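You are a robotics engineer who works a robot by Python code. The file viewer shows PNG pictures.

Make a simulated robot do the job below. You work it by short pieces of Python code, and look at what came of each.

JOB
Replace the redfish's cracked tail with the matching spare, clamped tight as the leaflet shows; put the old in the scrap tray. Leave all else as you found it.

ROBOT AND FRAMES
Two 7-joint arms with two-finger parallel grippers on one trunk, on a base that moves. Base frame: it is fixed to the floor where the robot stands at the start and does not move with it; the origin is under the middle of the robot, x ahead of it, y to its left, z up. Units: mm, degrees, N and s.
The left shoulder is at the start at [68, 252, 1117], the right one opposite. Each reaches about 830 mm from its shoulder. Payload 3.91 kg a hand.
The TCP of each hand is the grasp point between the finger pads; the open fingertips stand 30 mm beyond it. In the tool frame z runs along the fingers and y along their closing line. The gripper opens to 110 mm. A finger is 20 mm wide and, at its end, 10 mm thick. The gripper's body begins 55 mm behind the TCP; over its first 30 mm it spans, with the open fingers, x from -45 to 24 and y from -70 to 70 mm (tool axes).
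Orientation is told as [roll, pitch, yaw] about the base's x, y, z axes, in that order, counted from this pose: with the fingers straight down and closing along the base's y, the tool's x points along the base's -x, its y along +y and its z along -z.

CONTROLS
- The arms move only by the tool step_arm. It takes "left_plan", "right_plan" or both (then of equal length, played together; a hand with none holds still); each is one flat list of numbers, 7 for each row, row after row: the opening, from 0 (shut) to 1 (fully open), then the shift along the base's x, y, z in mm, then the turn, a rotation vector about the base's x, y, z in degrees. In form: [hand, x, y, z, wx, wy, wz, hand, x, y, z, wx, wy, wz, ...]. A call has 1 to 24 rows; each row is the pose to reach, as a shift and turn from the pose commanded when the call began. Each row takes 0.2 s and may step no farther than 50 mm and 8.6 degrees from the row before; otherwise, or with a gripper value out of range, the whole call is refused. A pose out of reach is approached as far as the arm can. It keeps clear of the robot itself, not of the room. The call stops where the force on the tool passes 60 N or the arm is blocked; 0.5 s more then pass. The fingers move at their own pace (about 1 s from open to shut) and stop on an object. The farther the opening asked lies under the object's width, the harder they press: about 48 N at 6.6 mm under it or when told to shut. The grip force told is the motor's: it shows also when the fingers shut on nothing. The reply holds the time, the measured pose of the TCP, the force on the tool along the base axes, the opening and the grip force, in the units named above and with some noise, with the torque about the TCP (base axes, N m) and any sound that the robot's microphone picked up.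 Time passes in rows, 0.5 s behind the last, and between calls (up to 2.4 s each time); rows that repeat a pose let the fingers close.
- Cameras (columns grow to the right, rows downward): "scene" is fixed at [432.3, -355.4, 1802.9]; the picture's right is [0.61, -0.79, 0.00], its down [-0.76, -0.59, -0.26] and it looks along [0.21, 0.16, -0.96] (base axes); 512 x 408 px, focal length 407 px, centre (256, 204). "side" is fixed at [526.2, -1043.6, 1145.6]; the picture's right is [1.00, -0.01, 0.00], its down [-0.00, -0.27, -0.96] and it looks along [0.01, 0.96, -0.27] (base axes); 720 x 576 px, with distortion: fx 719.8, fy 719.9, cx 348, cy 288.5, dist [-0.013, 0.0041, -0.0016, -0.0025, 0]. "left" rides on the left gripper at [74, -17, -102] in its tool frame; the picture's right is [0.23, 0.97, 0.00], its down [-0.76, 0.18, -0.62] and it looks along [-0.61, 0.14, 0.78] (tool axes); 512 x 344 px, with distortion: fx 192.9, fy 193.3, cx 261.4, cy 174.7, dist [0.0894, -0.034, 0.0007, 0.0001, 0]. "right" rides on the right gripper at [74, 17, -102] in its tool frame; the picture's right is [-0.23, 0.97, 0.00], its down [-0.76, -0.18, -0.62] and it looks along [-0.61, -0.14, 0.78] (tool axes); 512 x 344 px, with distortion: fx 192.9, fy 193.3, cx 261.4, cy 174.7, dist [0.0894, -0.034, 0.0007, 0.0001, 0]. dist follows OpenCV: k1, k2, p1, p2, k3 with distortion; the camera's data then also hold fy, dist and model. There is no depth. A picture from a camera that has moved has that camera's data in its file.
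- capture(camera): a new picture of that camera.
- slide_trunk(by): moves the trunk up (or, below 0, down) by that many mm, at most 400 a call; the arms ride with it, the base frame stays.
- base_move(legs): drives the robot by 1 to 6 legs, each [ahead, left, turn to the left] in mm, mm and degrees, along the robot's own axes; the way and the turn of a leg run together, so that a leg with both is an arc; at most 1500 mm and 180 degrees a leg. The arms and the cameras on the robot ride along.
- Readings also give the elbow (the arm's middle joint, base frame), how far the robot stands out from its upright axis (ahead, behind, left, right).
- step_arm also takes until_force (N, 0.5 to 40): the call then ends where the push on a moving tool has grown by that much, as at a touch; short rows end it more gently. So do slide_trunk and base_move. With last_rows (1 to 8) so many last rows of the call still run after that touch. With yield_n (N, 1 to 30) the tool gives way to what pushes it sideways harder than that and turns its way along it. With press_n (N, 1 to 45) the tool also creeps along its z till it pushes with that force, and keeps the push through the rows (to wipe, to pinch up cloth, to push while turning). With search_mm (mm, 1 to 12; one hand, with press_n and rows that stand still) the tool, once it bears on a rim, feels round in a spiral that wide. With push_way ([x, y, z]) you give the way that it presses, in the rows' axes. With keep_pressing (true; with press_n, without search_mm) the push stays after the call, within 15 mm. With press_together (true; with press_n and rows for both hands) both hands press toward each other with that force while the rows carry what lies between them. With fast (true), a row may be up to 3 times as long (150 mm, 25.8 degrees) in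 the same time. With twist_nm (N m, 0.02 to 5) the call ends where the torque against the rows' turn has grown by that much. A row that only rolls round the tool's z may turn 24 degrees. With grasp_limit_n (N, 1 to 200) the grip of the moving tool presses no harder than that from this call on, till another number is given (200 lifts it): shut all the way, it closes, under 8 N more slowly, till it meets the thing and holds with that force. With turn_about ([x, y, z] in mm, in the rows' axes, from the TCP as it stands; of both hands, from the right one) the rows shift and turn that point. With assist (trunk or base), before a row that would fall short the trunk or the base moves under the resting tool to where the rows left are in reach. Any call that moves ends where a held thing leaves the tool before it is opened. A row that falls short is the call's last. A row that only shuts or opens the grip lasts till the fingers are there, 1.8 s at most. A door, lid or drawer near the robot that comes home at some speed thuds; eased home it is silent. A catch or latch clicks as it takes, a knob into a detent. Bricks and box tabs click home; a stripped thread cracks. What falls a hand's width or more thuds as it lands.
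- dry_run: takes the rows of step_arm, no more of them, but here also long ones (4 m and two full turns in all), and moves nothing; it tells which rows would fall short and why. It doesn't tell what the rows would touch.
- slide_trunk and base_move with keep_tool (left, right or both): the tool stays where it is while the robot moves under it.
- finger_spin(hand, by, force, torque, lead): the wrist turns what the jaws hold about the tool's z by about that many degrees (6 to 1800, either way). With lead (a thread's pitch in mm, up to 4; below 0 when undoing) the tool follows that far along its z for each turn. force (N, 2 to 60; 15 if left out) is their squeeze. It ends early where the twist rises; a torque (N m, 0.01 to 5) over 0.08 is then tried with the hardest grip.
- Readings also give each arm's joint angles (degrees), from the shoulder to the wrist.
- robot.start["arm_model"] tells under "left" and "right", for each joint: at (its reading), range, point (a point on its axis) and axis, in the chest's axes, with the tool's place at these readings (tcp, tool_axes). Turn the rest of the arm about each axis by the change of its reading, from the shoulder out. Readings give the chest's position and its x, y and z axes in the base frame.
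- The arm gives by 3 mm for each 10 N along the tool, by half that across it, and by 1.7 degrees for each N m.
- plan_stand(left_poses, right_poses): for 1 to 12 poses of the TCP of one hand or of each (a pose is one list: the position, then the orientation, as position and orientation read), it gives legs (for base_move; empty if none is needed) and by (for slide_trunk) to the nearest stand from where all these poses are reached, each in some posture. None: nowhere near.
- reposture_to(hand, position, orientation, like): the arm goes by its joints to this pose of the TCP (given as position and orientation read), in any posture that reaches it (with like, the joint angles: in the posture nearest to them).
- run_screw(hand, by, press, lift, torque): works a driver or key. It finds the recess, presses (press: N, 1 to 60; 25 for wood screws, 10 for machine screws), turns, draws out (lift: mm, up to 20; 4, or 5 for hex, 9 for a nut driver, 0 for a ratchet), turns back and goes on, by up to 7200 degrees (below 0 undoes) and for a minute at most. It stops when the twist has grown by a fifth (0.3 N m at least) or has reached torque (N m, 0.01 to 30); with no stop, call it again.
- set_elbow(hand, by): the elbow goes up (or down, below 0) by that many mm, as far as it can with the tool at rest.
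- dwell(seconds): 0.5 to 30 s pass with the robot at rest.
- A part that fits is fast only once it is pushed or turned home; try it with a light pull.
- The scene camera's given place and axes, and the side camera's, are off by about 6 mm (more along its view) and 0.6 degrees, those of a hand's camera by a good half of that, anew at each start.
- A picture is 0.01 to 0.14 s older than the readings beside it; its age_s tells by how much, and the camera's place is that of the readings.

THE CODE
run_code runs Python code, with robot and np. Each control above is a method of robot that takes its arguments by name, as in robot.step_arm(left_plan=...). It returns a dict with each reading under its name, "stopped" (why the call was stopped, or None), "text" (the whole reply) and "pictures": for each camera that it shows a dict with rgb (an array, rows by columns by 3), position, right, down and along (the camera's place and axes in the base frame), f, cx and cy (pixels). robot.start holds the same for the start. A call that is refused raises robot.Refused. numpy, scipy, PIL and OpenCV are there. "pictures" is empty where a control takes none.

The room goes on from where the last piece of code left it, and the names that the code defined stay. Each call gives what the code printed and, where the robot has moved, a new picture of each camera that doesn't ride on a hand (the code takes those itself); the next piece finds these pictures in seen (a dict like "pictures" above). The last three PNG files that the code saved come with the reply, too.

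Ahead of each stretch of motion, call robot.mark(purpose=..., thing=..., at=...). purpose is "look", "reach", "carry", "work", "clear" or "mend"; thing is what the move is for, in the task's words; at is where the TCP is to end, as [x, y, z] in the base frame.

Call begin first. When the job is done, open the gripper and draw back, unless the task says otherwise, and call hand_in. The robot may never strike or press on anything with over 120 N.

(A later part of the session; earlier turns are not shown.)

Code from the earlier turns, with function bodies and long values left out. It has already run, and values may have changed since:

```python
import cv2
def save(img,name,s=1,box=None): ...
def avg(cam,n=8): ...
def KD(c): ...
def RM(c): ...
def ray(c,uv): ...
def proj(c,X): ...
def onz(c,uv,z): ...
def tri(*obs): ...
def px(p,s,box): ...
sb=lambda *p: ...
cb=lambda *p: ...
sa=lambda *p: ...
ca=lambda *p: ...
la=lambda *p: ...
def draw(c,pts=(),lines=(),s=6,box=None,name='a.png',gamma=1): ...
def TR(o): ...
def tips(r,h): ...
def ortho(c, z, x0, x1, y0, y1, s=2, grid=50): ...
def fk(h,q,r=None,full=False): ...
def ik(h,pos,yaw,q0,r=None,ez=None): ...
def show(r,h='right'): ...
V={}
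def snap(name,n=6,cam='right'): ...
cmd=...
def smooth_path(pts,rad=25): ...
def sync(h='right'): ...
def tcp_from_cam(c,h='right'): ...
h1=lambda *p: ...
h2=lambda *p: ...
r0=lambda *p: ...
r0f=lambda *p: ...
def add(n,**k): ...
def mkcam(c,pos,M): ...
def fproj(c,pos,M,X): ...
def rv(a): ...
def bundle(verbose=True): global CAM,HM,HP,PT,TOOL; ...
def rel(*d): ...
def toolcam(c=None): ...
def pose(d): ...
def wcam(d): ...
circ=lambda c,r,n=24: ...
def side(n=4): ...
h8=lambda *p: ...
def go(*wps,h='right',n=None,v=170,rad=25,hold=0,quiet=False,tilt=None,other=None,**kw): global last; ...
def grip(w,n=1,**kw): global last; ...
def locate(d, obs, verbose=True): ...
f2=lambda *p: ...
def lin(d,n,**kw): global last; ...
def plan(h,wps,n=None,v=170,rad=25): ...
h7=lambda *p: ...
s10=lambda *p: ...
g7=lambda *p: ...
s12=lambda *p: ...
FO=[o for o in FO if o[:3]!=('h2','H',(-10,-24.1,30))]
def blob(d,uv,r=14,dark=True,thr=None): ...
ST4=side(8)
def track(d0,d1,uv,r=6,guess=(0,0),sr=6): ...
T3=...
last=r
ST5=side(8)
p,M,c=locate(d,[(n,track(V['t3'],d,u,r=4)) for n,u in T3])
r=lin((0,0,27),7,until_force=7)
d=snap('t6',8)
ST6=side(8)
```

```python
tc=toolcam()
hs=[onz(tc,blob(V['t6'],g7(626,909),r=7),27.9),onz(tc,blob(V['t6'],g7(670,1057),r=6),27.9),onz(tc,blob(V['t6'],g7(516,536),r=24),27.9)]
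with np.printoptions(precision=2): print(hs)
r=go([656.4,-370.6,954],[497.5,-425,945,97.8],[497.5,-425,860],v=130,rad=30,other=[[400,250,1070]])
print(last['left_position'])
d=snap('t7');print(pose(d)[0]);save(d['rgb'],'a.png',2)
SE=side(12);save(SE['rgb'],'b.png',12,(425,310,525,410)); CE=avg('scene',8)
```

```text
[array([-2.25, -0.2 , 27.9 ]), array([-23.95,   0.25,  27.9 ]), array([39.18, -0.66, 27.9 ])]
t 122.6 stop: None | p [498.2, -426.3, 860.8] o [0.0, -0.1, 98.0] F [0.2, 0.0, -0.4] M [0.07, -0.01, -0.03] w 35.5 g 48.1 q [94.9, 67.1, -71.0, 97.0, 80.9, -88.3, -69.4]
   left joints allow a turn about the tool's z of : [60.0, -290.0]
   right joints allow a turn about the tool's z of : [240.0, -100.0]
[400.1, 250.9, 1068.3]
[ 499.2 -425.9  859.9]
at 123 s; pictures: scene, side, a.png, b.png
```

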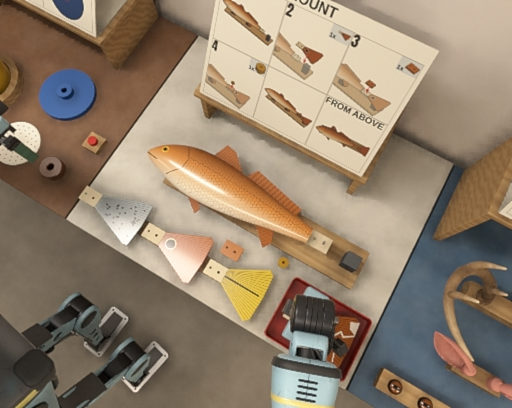

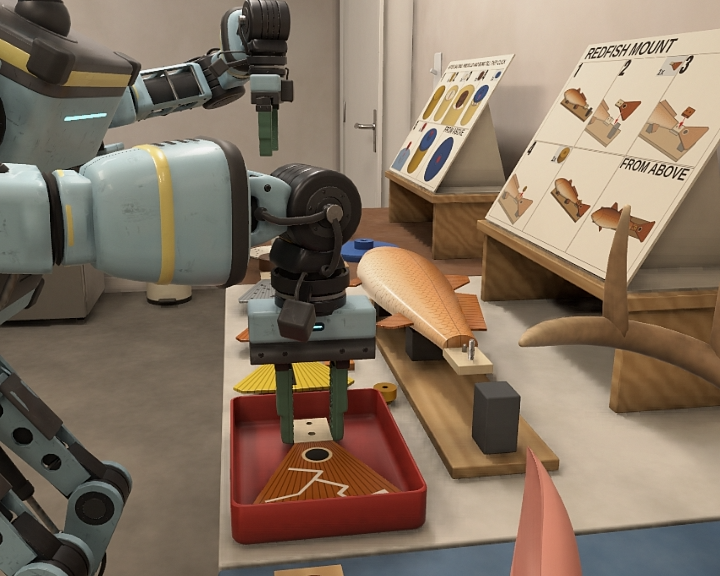

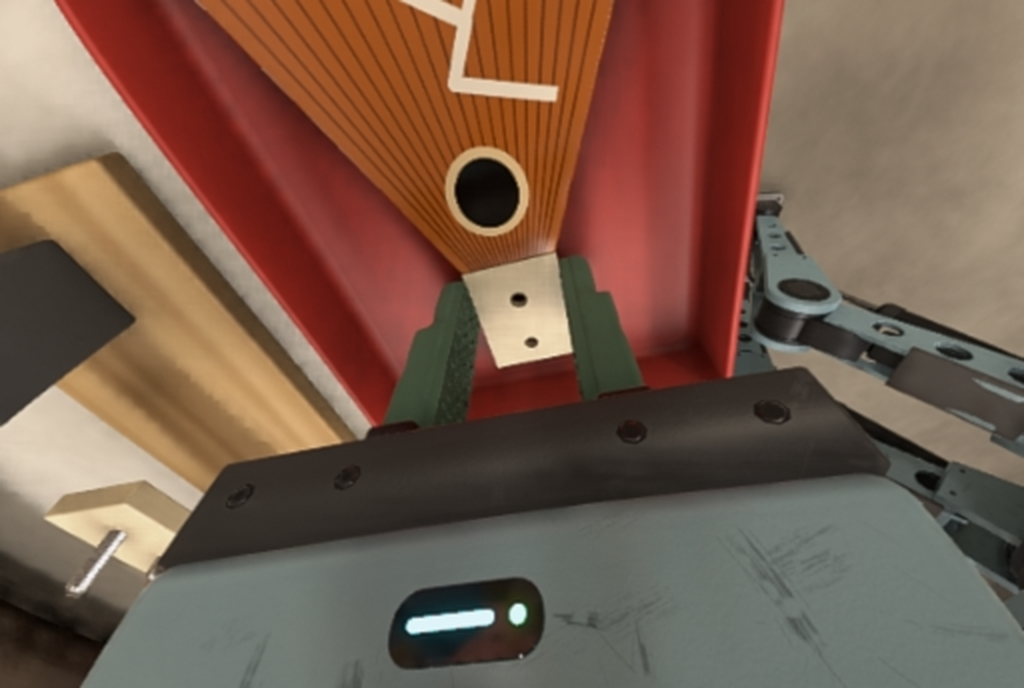

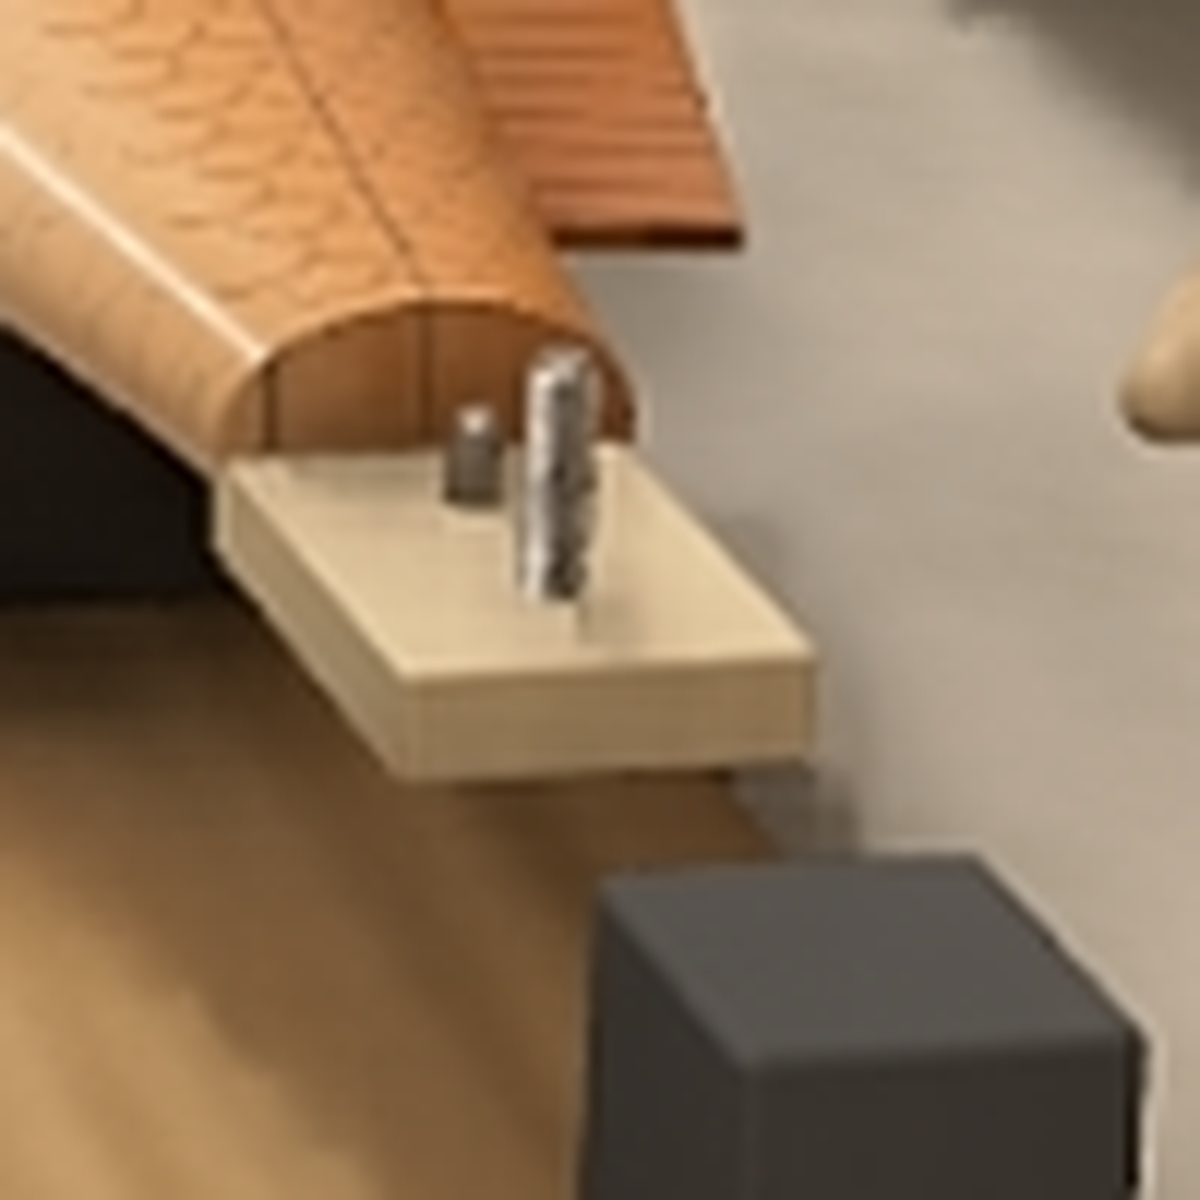

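```python
r=lin((0,0,-13),6,until_force=3)
assert r['stopped']
d=snap('t8',2);print(pose(d)[0])
cmd['right']['p']=np.array([498.2,-425.5,(pose(d)[0][2]+r['right_position'][2]-.8)/2]);cmd['right']['yaw']=97.9
robot.mark(purpose='clear',thing='cracked tail',at=[498,-425,920])
r=grip(46)
robot.mark(purpose='reach',thing='matching spare tail, by its tang',at=[434.7,-47,867])
rows,Q=plan('right',[[498.2,-425.5,930],[434.7,-47,925,98.3],[434.7,-47,877]],v=200,rad=30)
print(robot.dry_run(right_plan=np.ravel(rows).tolist())['text'])
```

```text
t 124.0 stop: stopped in row 5 (right hand): the force on the tool changed by as much as was asked; the commanded pose now lies on the row's line, as far along as the tool got | p [498.9, -427.3, 854.2] o [0.0, -0.1, 97.9] F [0.0, 0.2, -0.1] M [0.01, 0.04, 0.0] w 35.5 g 47.9 q [94.2, 66.9, -71.1, 96.6, 80.5, -87.6, -69.6]
   right joints allow a turn about the tool's z of : [240.0, -100.0]
   stopped in row 5 (right hand) : the force on the tool changed by as much as was asked; the commanded pose now lies on the row's line, as far along as the tool got
[ 498.7 -425.7  853.9]
t 124.6 stop: None | p [498.9, -427.4, 854.2] o [0.0, -0.1, 97.9] F [-1.0, -0.4, 0.0] M [0.03, -0.01, 0.02] w 46.6 g 0.0 q [94.2, 66.9, -71.1, 96.6, 80.5, -87.6, -69.6]
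   left_mean force : [-0.31, -0.16, -0.22]
   right_mean force : [0.08, 0.28, 0.12]
   right joints allow a turn about the tool's z of : [240.0, -100.0]
every row is in reach
at 125 s; pictures: scene, side
```

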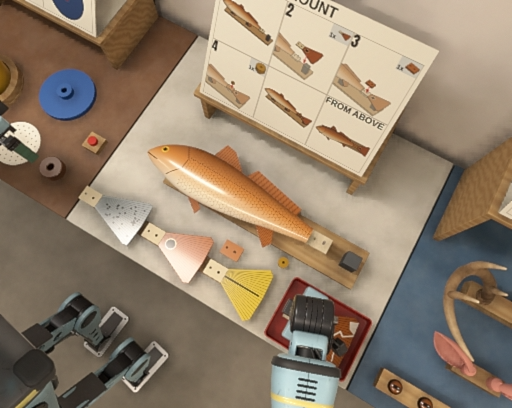

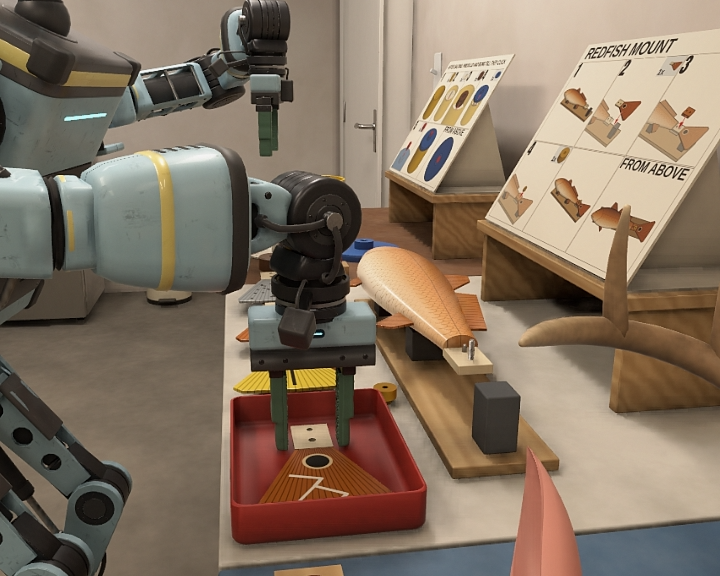

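```python
r=go([498.2,-425.5,925],[434.7,-47,915,98.3],[434.7,-47,876],v=200,rad=30)
d=snap('u1',10);print(pose(d)[0]);SU1=side(8)
draw(wcam(d),[PT[k] for k in ('s1','s2','seye','snL','snR','seL','seR')],s=7,box=(170,20,350,200),name='a.png')
save(SU1['rgb'],'b.png',10,(230,270,340,350))
```

```text
t 128.0 stop: None | p [435.6, -47.4, 876.7] o [0.0, 0.0, 98.3] F [-0.5, -1.0, 0.1] M [-0.01, -0.04, 0.01] w 46.6 g 0.0 q [102.5, 21.8, -81.1, 108.2, 76.8, -97.2, -13.9]
   right joints allow a turn about the tool's z of : [190.0, -160.0]
[434.3 -45.9 874.7]
at 128 s; pictures: scene, side, a.png, b.png
```

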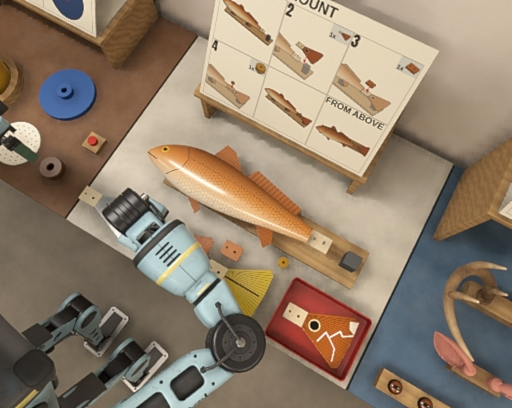

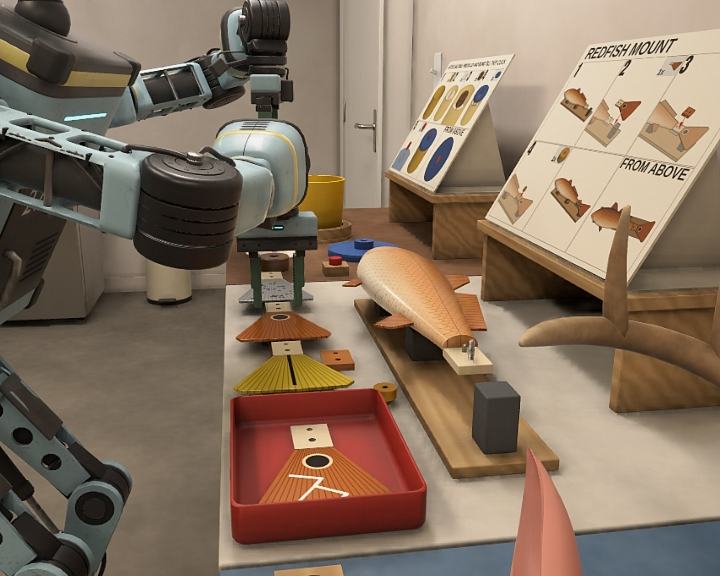

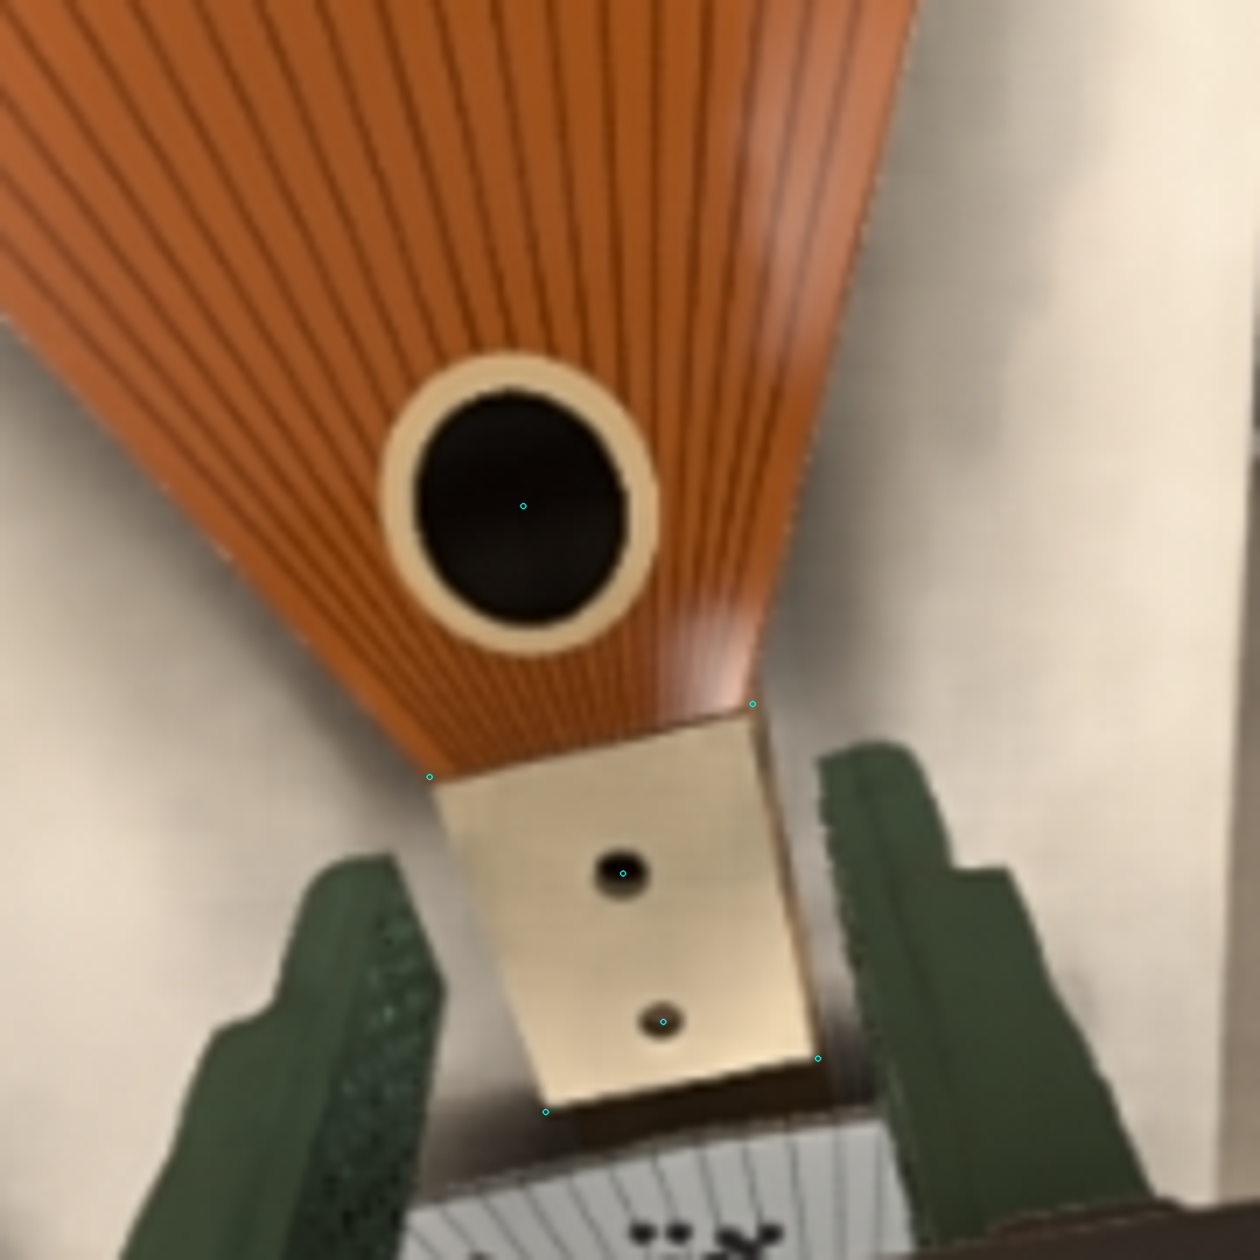

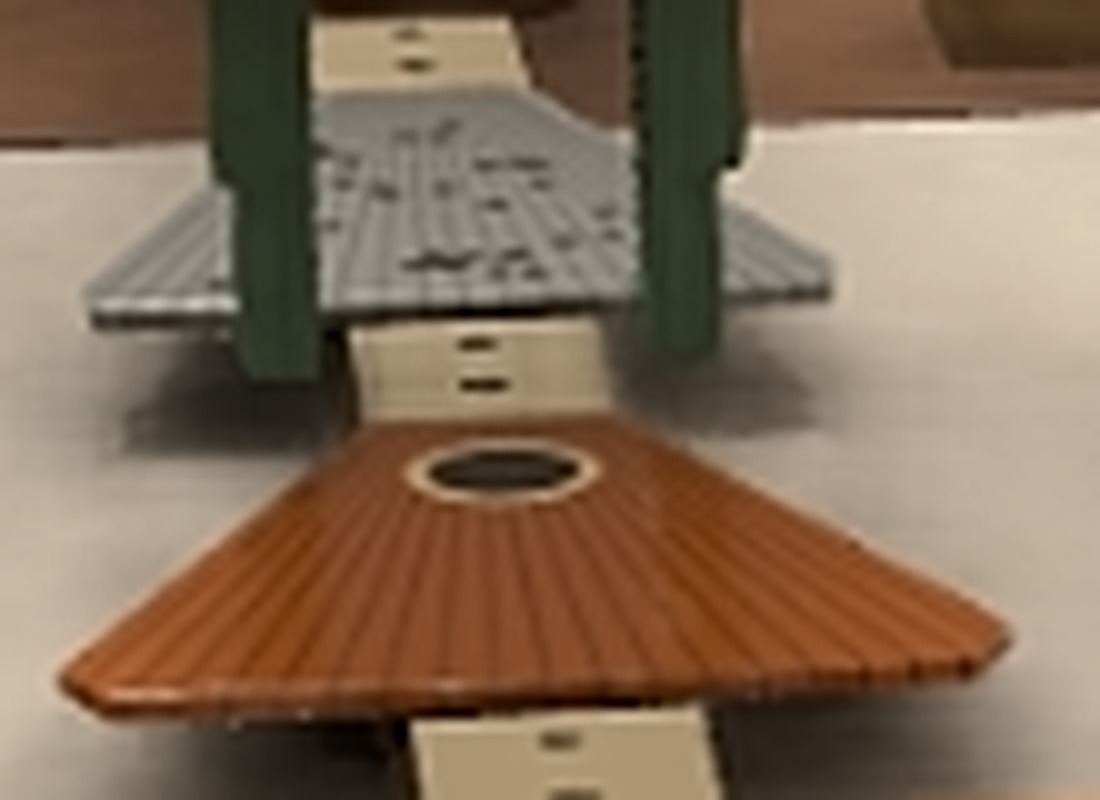

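```python
su=lambda *p:px(p,10,(230,270))
U1=[('s1',g7(661,1020)),('s2',g7(622,874)),('seye',g7(521,513)),('snR',g7(434,786)),('snL',g7(749,711)),('seR',g7(549,1108)),('seL',g7(816,1055))]
for n,u in U1: add(n,u1=u)
FO+=[('u1','S',(10,23.3,30),su(319,381)),('u1','S',(10,-23.3,30),su(652,365))]
bundle(False)
pt,Mt=TOOL['u1']
with np.printoptions(precision=2):
    for n,u in U1: print(n,PT[n],Mt.T@(PT[n]-pt))
```

```text
hand cam [ 1.41  1.97 -1.86 -0.1   0.3   0.37] rms 0.6624975919331171
S [ 1.12  1.01  0.98  0.04 -0.03  0.29] 
C [ 4.44 -0.31 -4.57  0.47 -0.09  0.73] 
L [-1.88  1.59 -4.47 -0.06  0.18 -0.05] 
h0 [ 0.35  0.1  -0.59 -0.01 -0.   -0.02] [ 306.18 -419.47 1111.01]
h1 [-0.05  0.83 -0.55  0.05  0.03 -0.04] [ 639.87 -377.55 1028.74]
h2 [ 0.12  0.48  0.34 -0.   -0.02 -0.  ] [ 654.31 -376.13  962.03]
h3 [-0.79 -1.21 -0.67 -0.01  0.    0.  ] [ 657.33 -368.62  931.5 ]
h4 [-0.21 -0.35  0.18 -0.01 -0.    0.02] [ 656.65 -368.07  934.86]
h5 [-0.12  1.07  0.18  0.    0.   -0.02] [ 655.72 -368.4   940.55]
p1 [ 0.35  0.23  0.52 -0.01 -0.    0.01] [ 655.91 -360.09  940.44]
p3 [ 0.19 -0.43 -0.32 -0.   -0.   -0.  ] [ 655.01 -359.59  920.02]
t1 [ 0.06 -0.5   0.56 -0.    0.    0.04] [ 655.24 -370.94  926.88]
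u1 [-0.05 -0.25  0.41  0.01  0.   -0.02] [434.22 -46.13 875.11]
res ('h0', 'H', (10, -54.9, 30)) [ 2.21 -0.3 ]
res ('h2', 'S', (10, 24.1, 30)) [ 2.27 -0.51]
res ('h3', 'H', (10, -17.5, 30)) [ 2.07 -0.99]
s1 [431.4  -22.58 839.47] [-23.8   -0.67  35.58]
s2 [434.42 -44.09 839.48] [-2.08 -0.51 35.62]
seye [440.35 -84.64 839.48] [38.9  -0.47 35.73]
snR [454.32 -57.25 839.49] [ 13.84 -18.28  35.64]
snL [418.81 -62.78 839.53] [14.13 17.66 35.63]
seR [447.77  -9.46 839.46] [-34.39 -18.77  35.56]
seL [411.88 -15.09 839.48] [-34.06  17.55  35.55]
at 128 s; pictures: none, as the robot has not moved
```

```python
cmd['right']['p']=TOOL['u1'][0].copy()
r=go(rel(0.5,-0.3,-8.3),n=3)
d=snap('u2',10);SU2=side(8)
c0=wcam(d)
U2=[(n,track(V['u1'],d,u,r=5 if n!='seye' else 20,guess=proj(c0,PT[n])-u,sr=4)) for n,u in U1]
p,M,c=locate(d,U2)
with np.printoptions(precision=2): print(M.T@(PT['s2']-p))
Sx=dict(CAM['S']);Sx['rgb']=SU2['rgb']
draw(Sx,[p+M@np.array([10,y,30]) for y in(-23.3,23.3)],s=14,box=(245,285,315,330),name='b.png')
draw(c,[PT[k] for k in ('s1','s2','seye','snL','snR','seL','seR')],s=7,box=(170,20,350,200),name='a.png')
```

```text
t 129.0 stop: None | p [435.8, -48.2, 867.6] o [0.1, 0.0, 98.4] F [-0.2, 0.4, 0.3] M [-0.01, -0.02, -0.01] w 46.6 g 0.1 q [101.8, 22.0, -81.7, 108.0, 75.9, -96.5, -14.3]
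   right joints allow a turn about the tool's z of : [190.0, -160.0]
tool at [434.42 -46.99 866.83] shift [-0.92  0.01  0.68  0.    0.01 -0.04] res [ 0.06 -0.05  0.09  0.12  0.25  0.03 -0.25 -0.09  0.27 -0.08 -0.32 -0.06 -0.12  0.18]
[-2.9  -0.36 27.34]
at 129 s; pictures: scene, side, b.png, a.png
```

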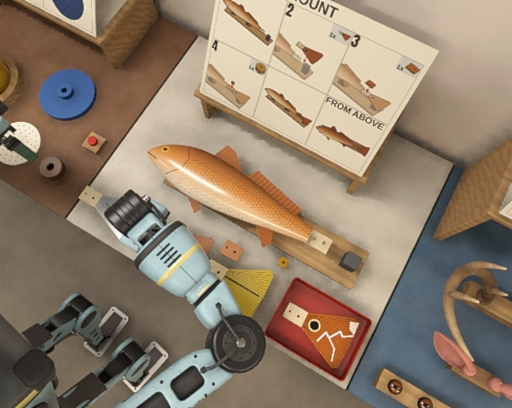

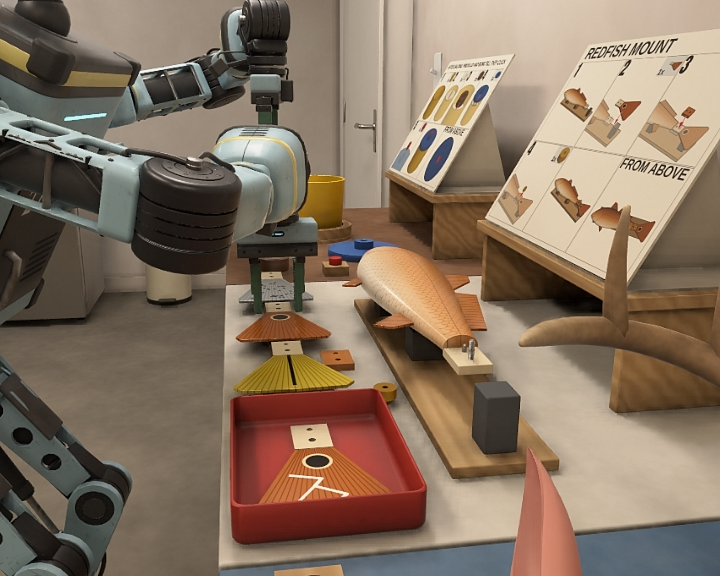

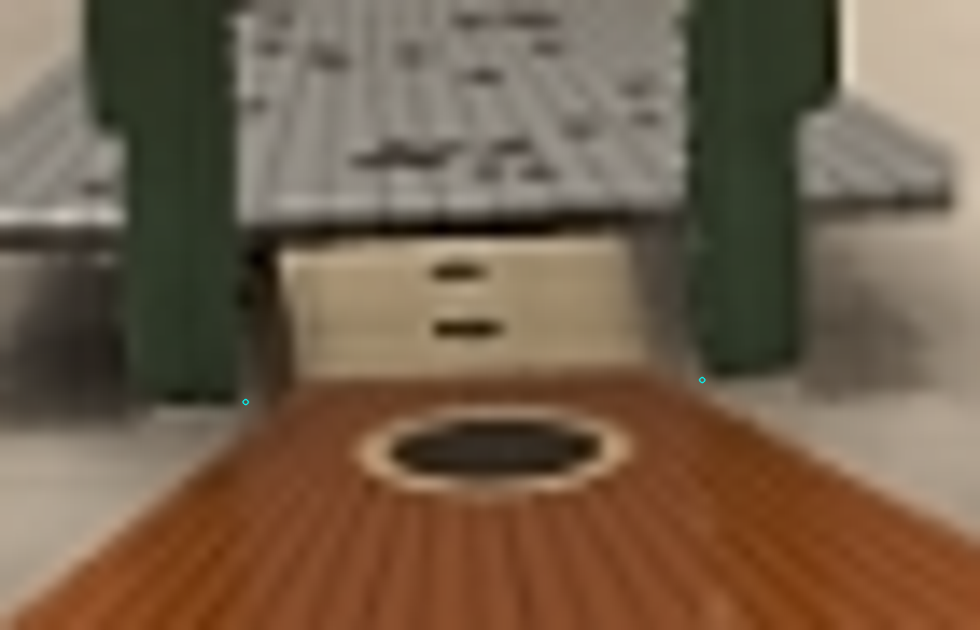

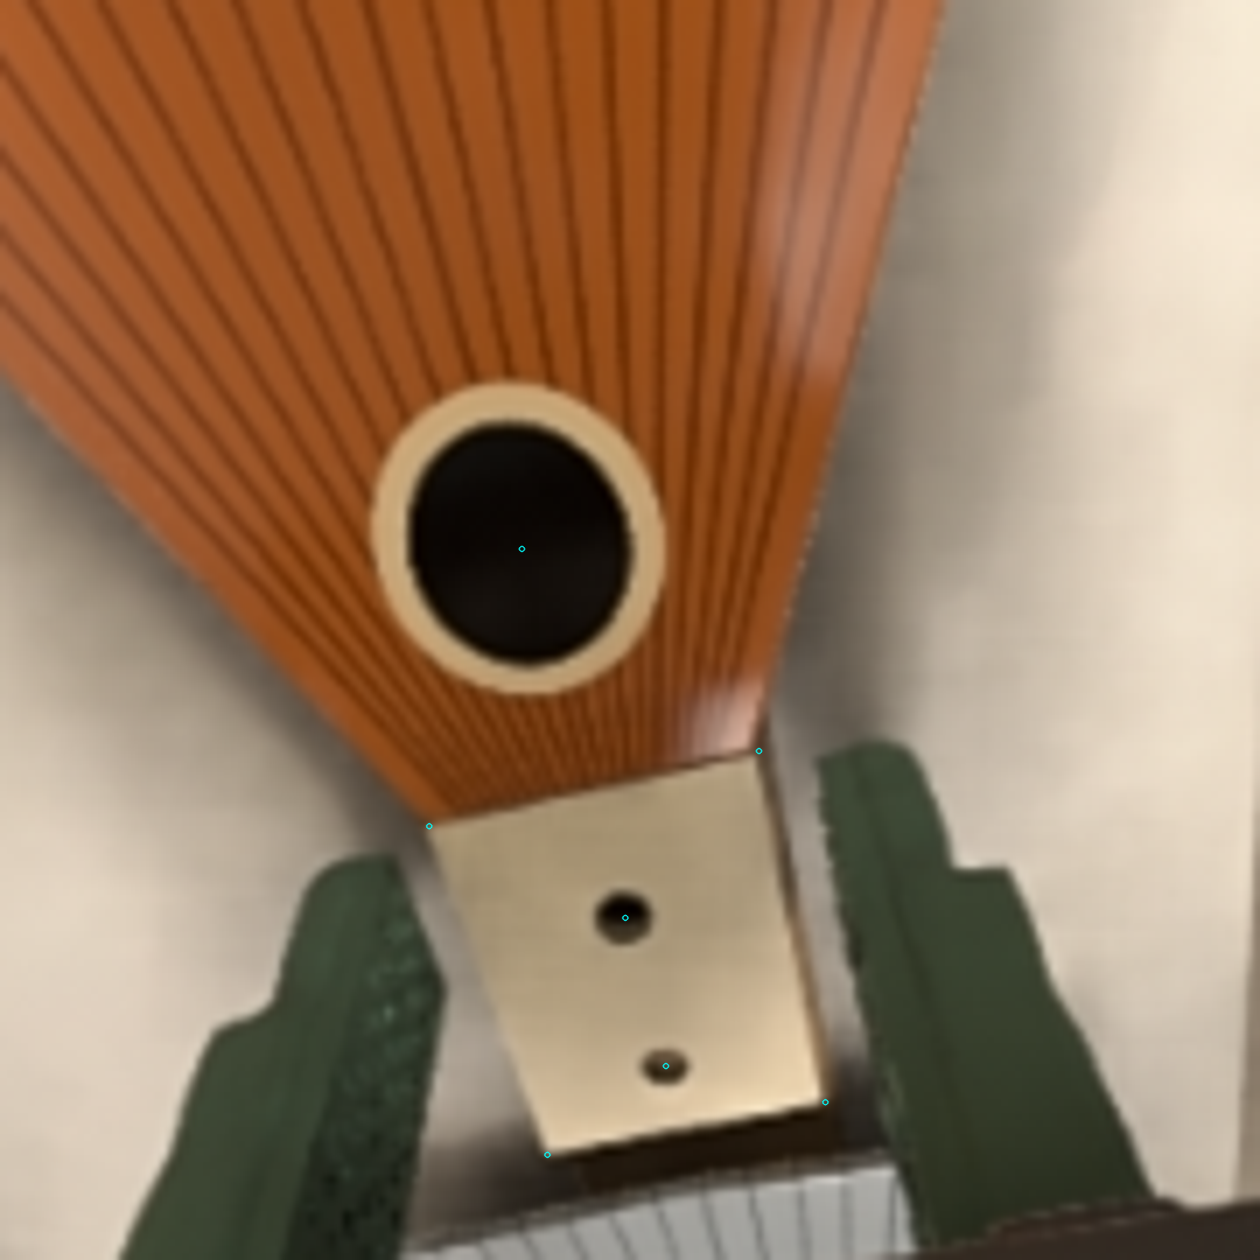

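```python
cmd['right']['p']=p.copy()
r=grip(0)
d=snap('u3',8)
robot.mark(purpose='carry',thing='spare tail, onto the stud and pin',at=[656.7,-370.8,916.5])
r=lin((0,0,12),3,until_force=7)
d=snap('u4',8);SU4=side(6)
save(d['rgb'],'a.png',7,(170,20,350,200));save(SU4['rgb'],'b.png',10,(230,270,340,350))
```

```text
t 129.6 stop: None | p [435.8, -48.3, 867.6] o [0.1, 0.0, 98.4] F [0.1, 0.1, 0.0] M [-0.04, -0.01, 0.02] w 35.3 g 48.0 q [101.7, 22.0, -81.7, 108.0, 75.9, -96.5, -14.3]
   left_mean force : [-0.1, 0.14, -0.17]
   right_mean force : [0.04, 0.56, 0.11]
   right joints allow a turn about the tool's z of : [190.0, -160.0]
t 130.6 stop: None | p [436.6, -47.3, 880.9] o [0.1, 0.0, 98.4] F [0.3, 0.8, 0.1] M [-0.01, -0.01, -0.02] w 35.2 g 48.0 q [102.7, 21.9, -80.7, 108.3, 77.1, -97.6, -14.0]
   right joints allow a turn about the tool's z of : [190.0, -160.0]
at 131 s; pictures: scene, side, a.png, b.png
```

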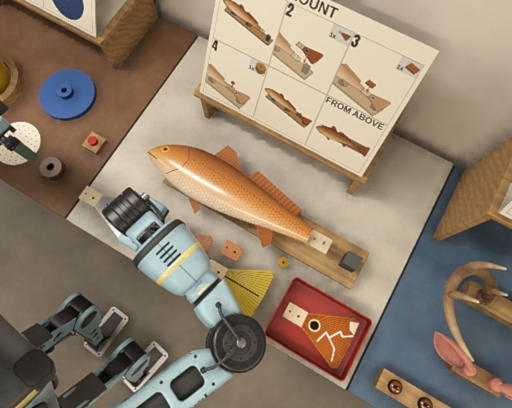

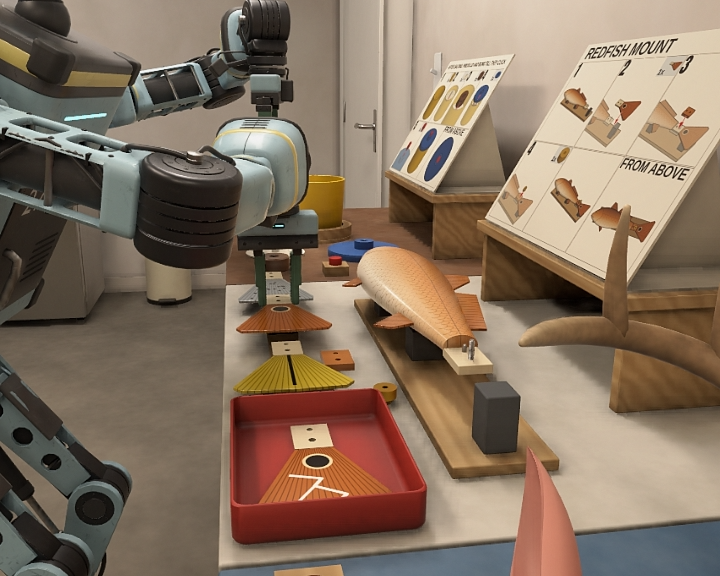

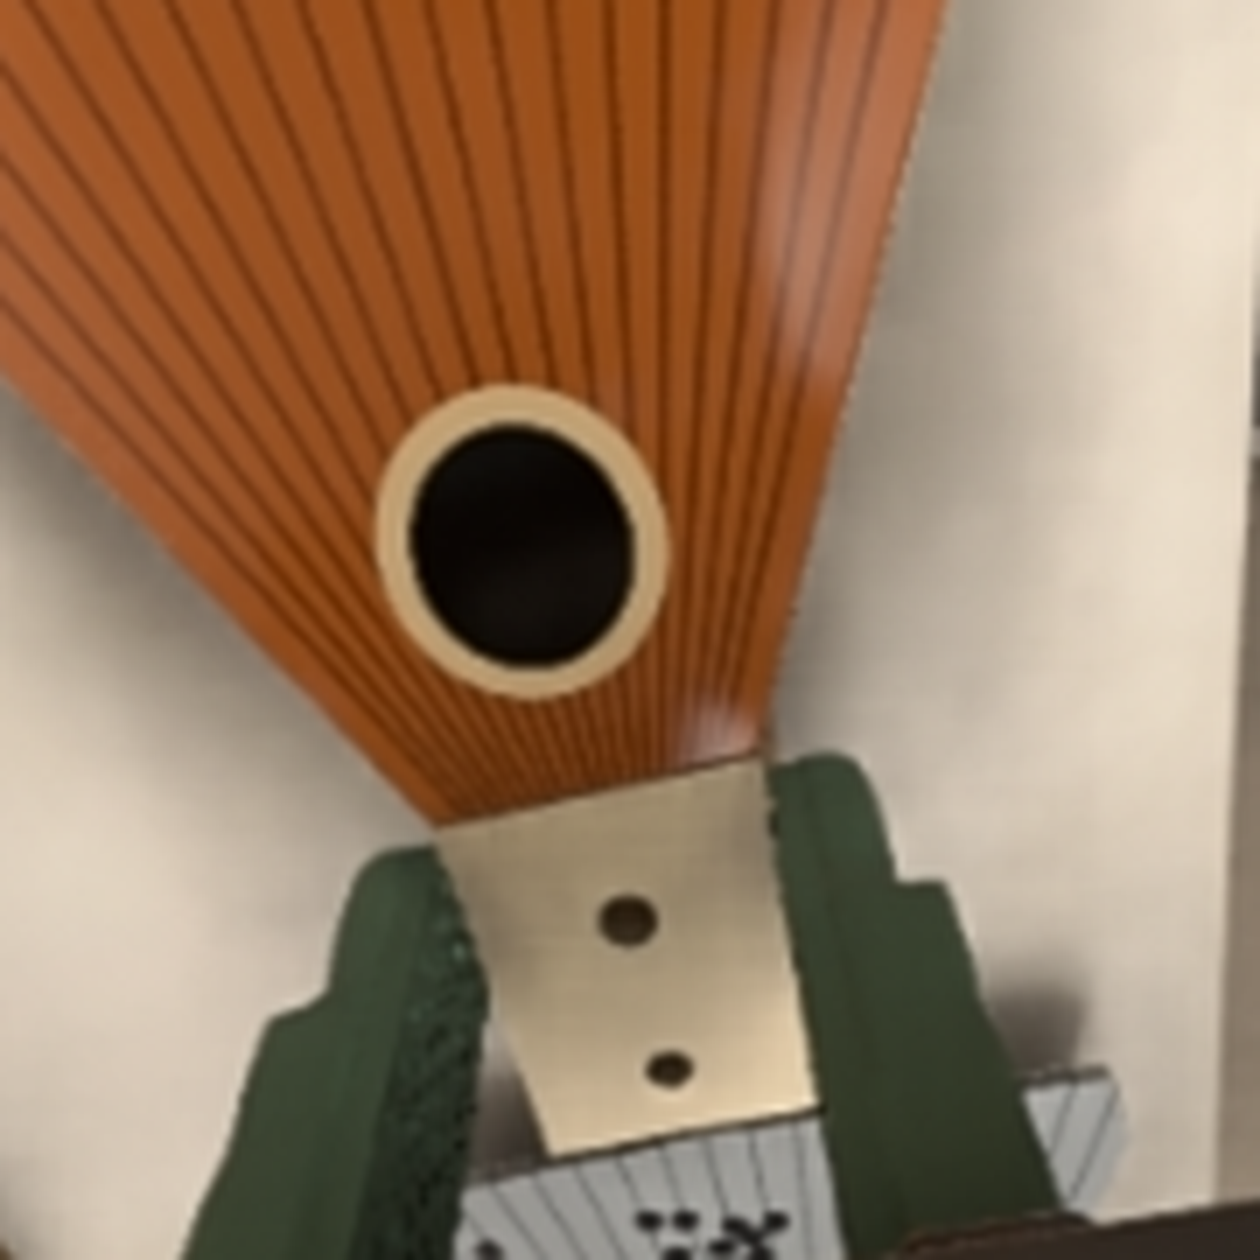

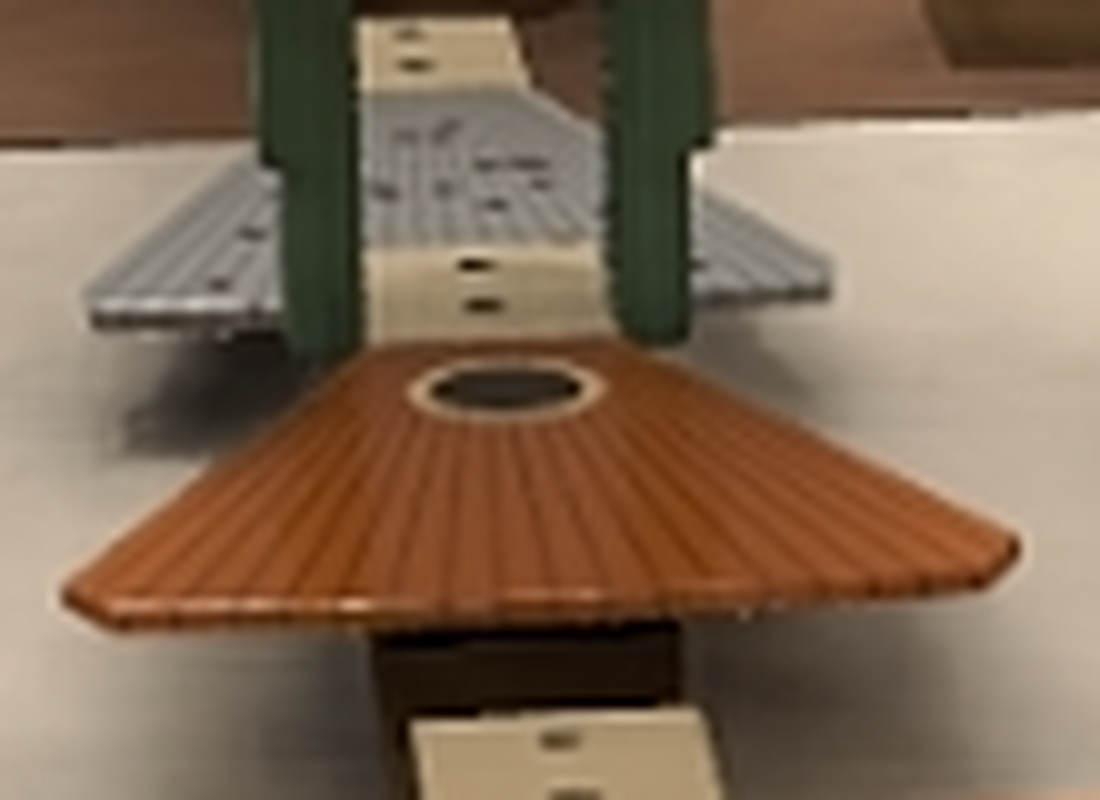

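```python
tc=toolcam();d=V['u4']
HS=[onz(tc,blob(d,g7(628,920),r=7),27.2),onz(tc,blob(d,g7(669,1069),r=6),27.2),onz(tc,blob(d,g7(523,546),r=24),27.2)]
with np.printoptions(precision=2): print(HS,PT['stud'],PT['nut'],PT['pintop'])
tgt=PT['stud']-TR([0,0,98.5])@HS[0];print(tgt)
r=go([434.4,-47,945],[560,-230,966,98.5],[tgt[0],tgt[1],962],[tgt[0],tgt[1],940],v=150,rad=35)
d=snap('u5',10);print(pose(d)[0]);SU5=side(10)
save(d['rgb'],'a.png',2.5);save(V['t6']['rgb'],'c.png',2.5);save(SU5['rgb'],'b.png',12,(425,295,525,395))
```

```text
[array([-3.27, -0.12, 27.2 ]), array([-25.08,  -0.2 ,  27.2 ]), array([38.29, -0.17, 27.2 ])] [ 656.41 -367.76  905.51] [ 656.31 -368.05  916.32] [ 653.12 -346.78  893.23]
[ 656.8 -371.   932.7]
t 134.7 stop: None | p [656.7, -371.7, 941.8] o [0.1, 0.0, 98.4] F [-0.4, 0.3, -0.9] M [-0.02, -0.02, -0.01] w 35.2 g 48.5 q [114.6, 35.8, -78.4, 51.8, 81.8, -95.5, -83.2]
   right joints allow a turn about the tool's z of : [260.0, -80.0]
[ 657.1 -370.9  940.7]
at 135 s; pictures: scene, side, a.png, c.png, b.png
```

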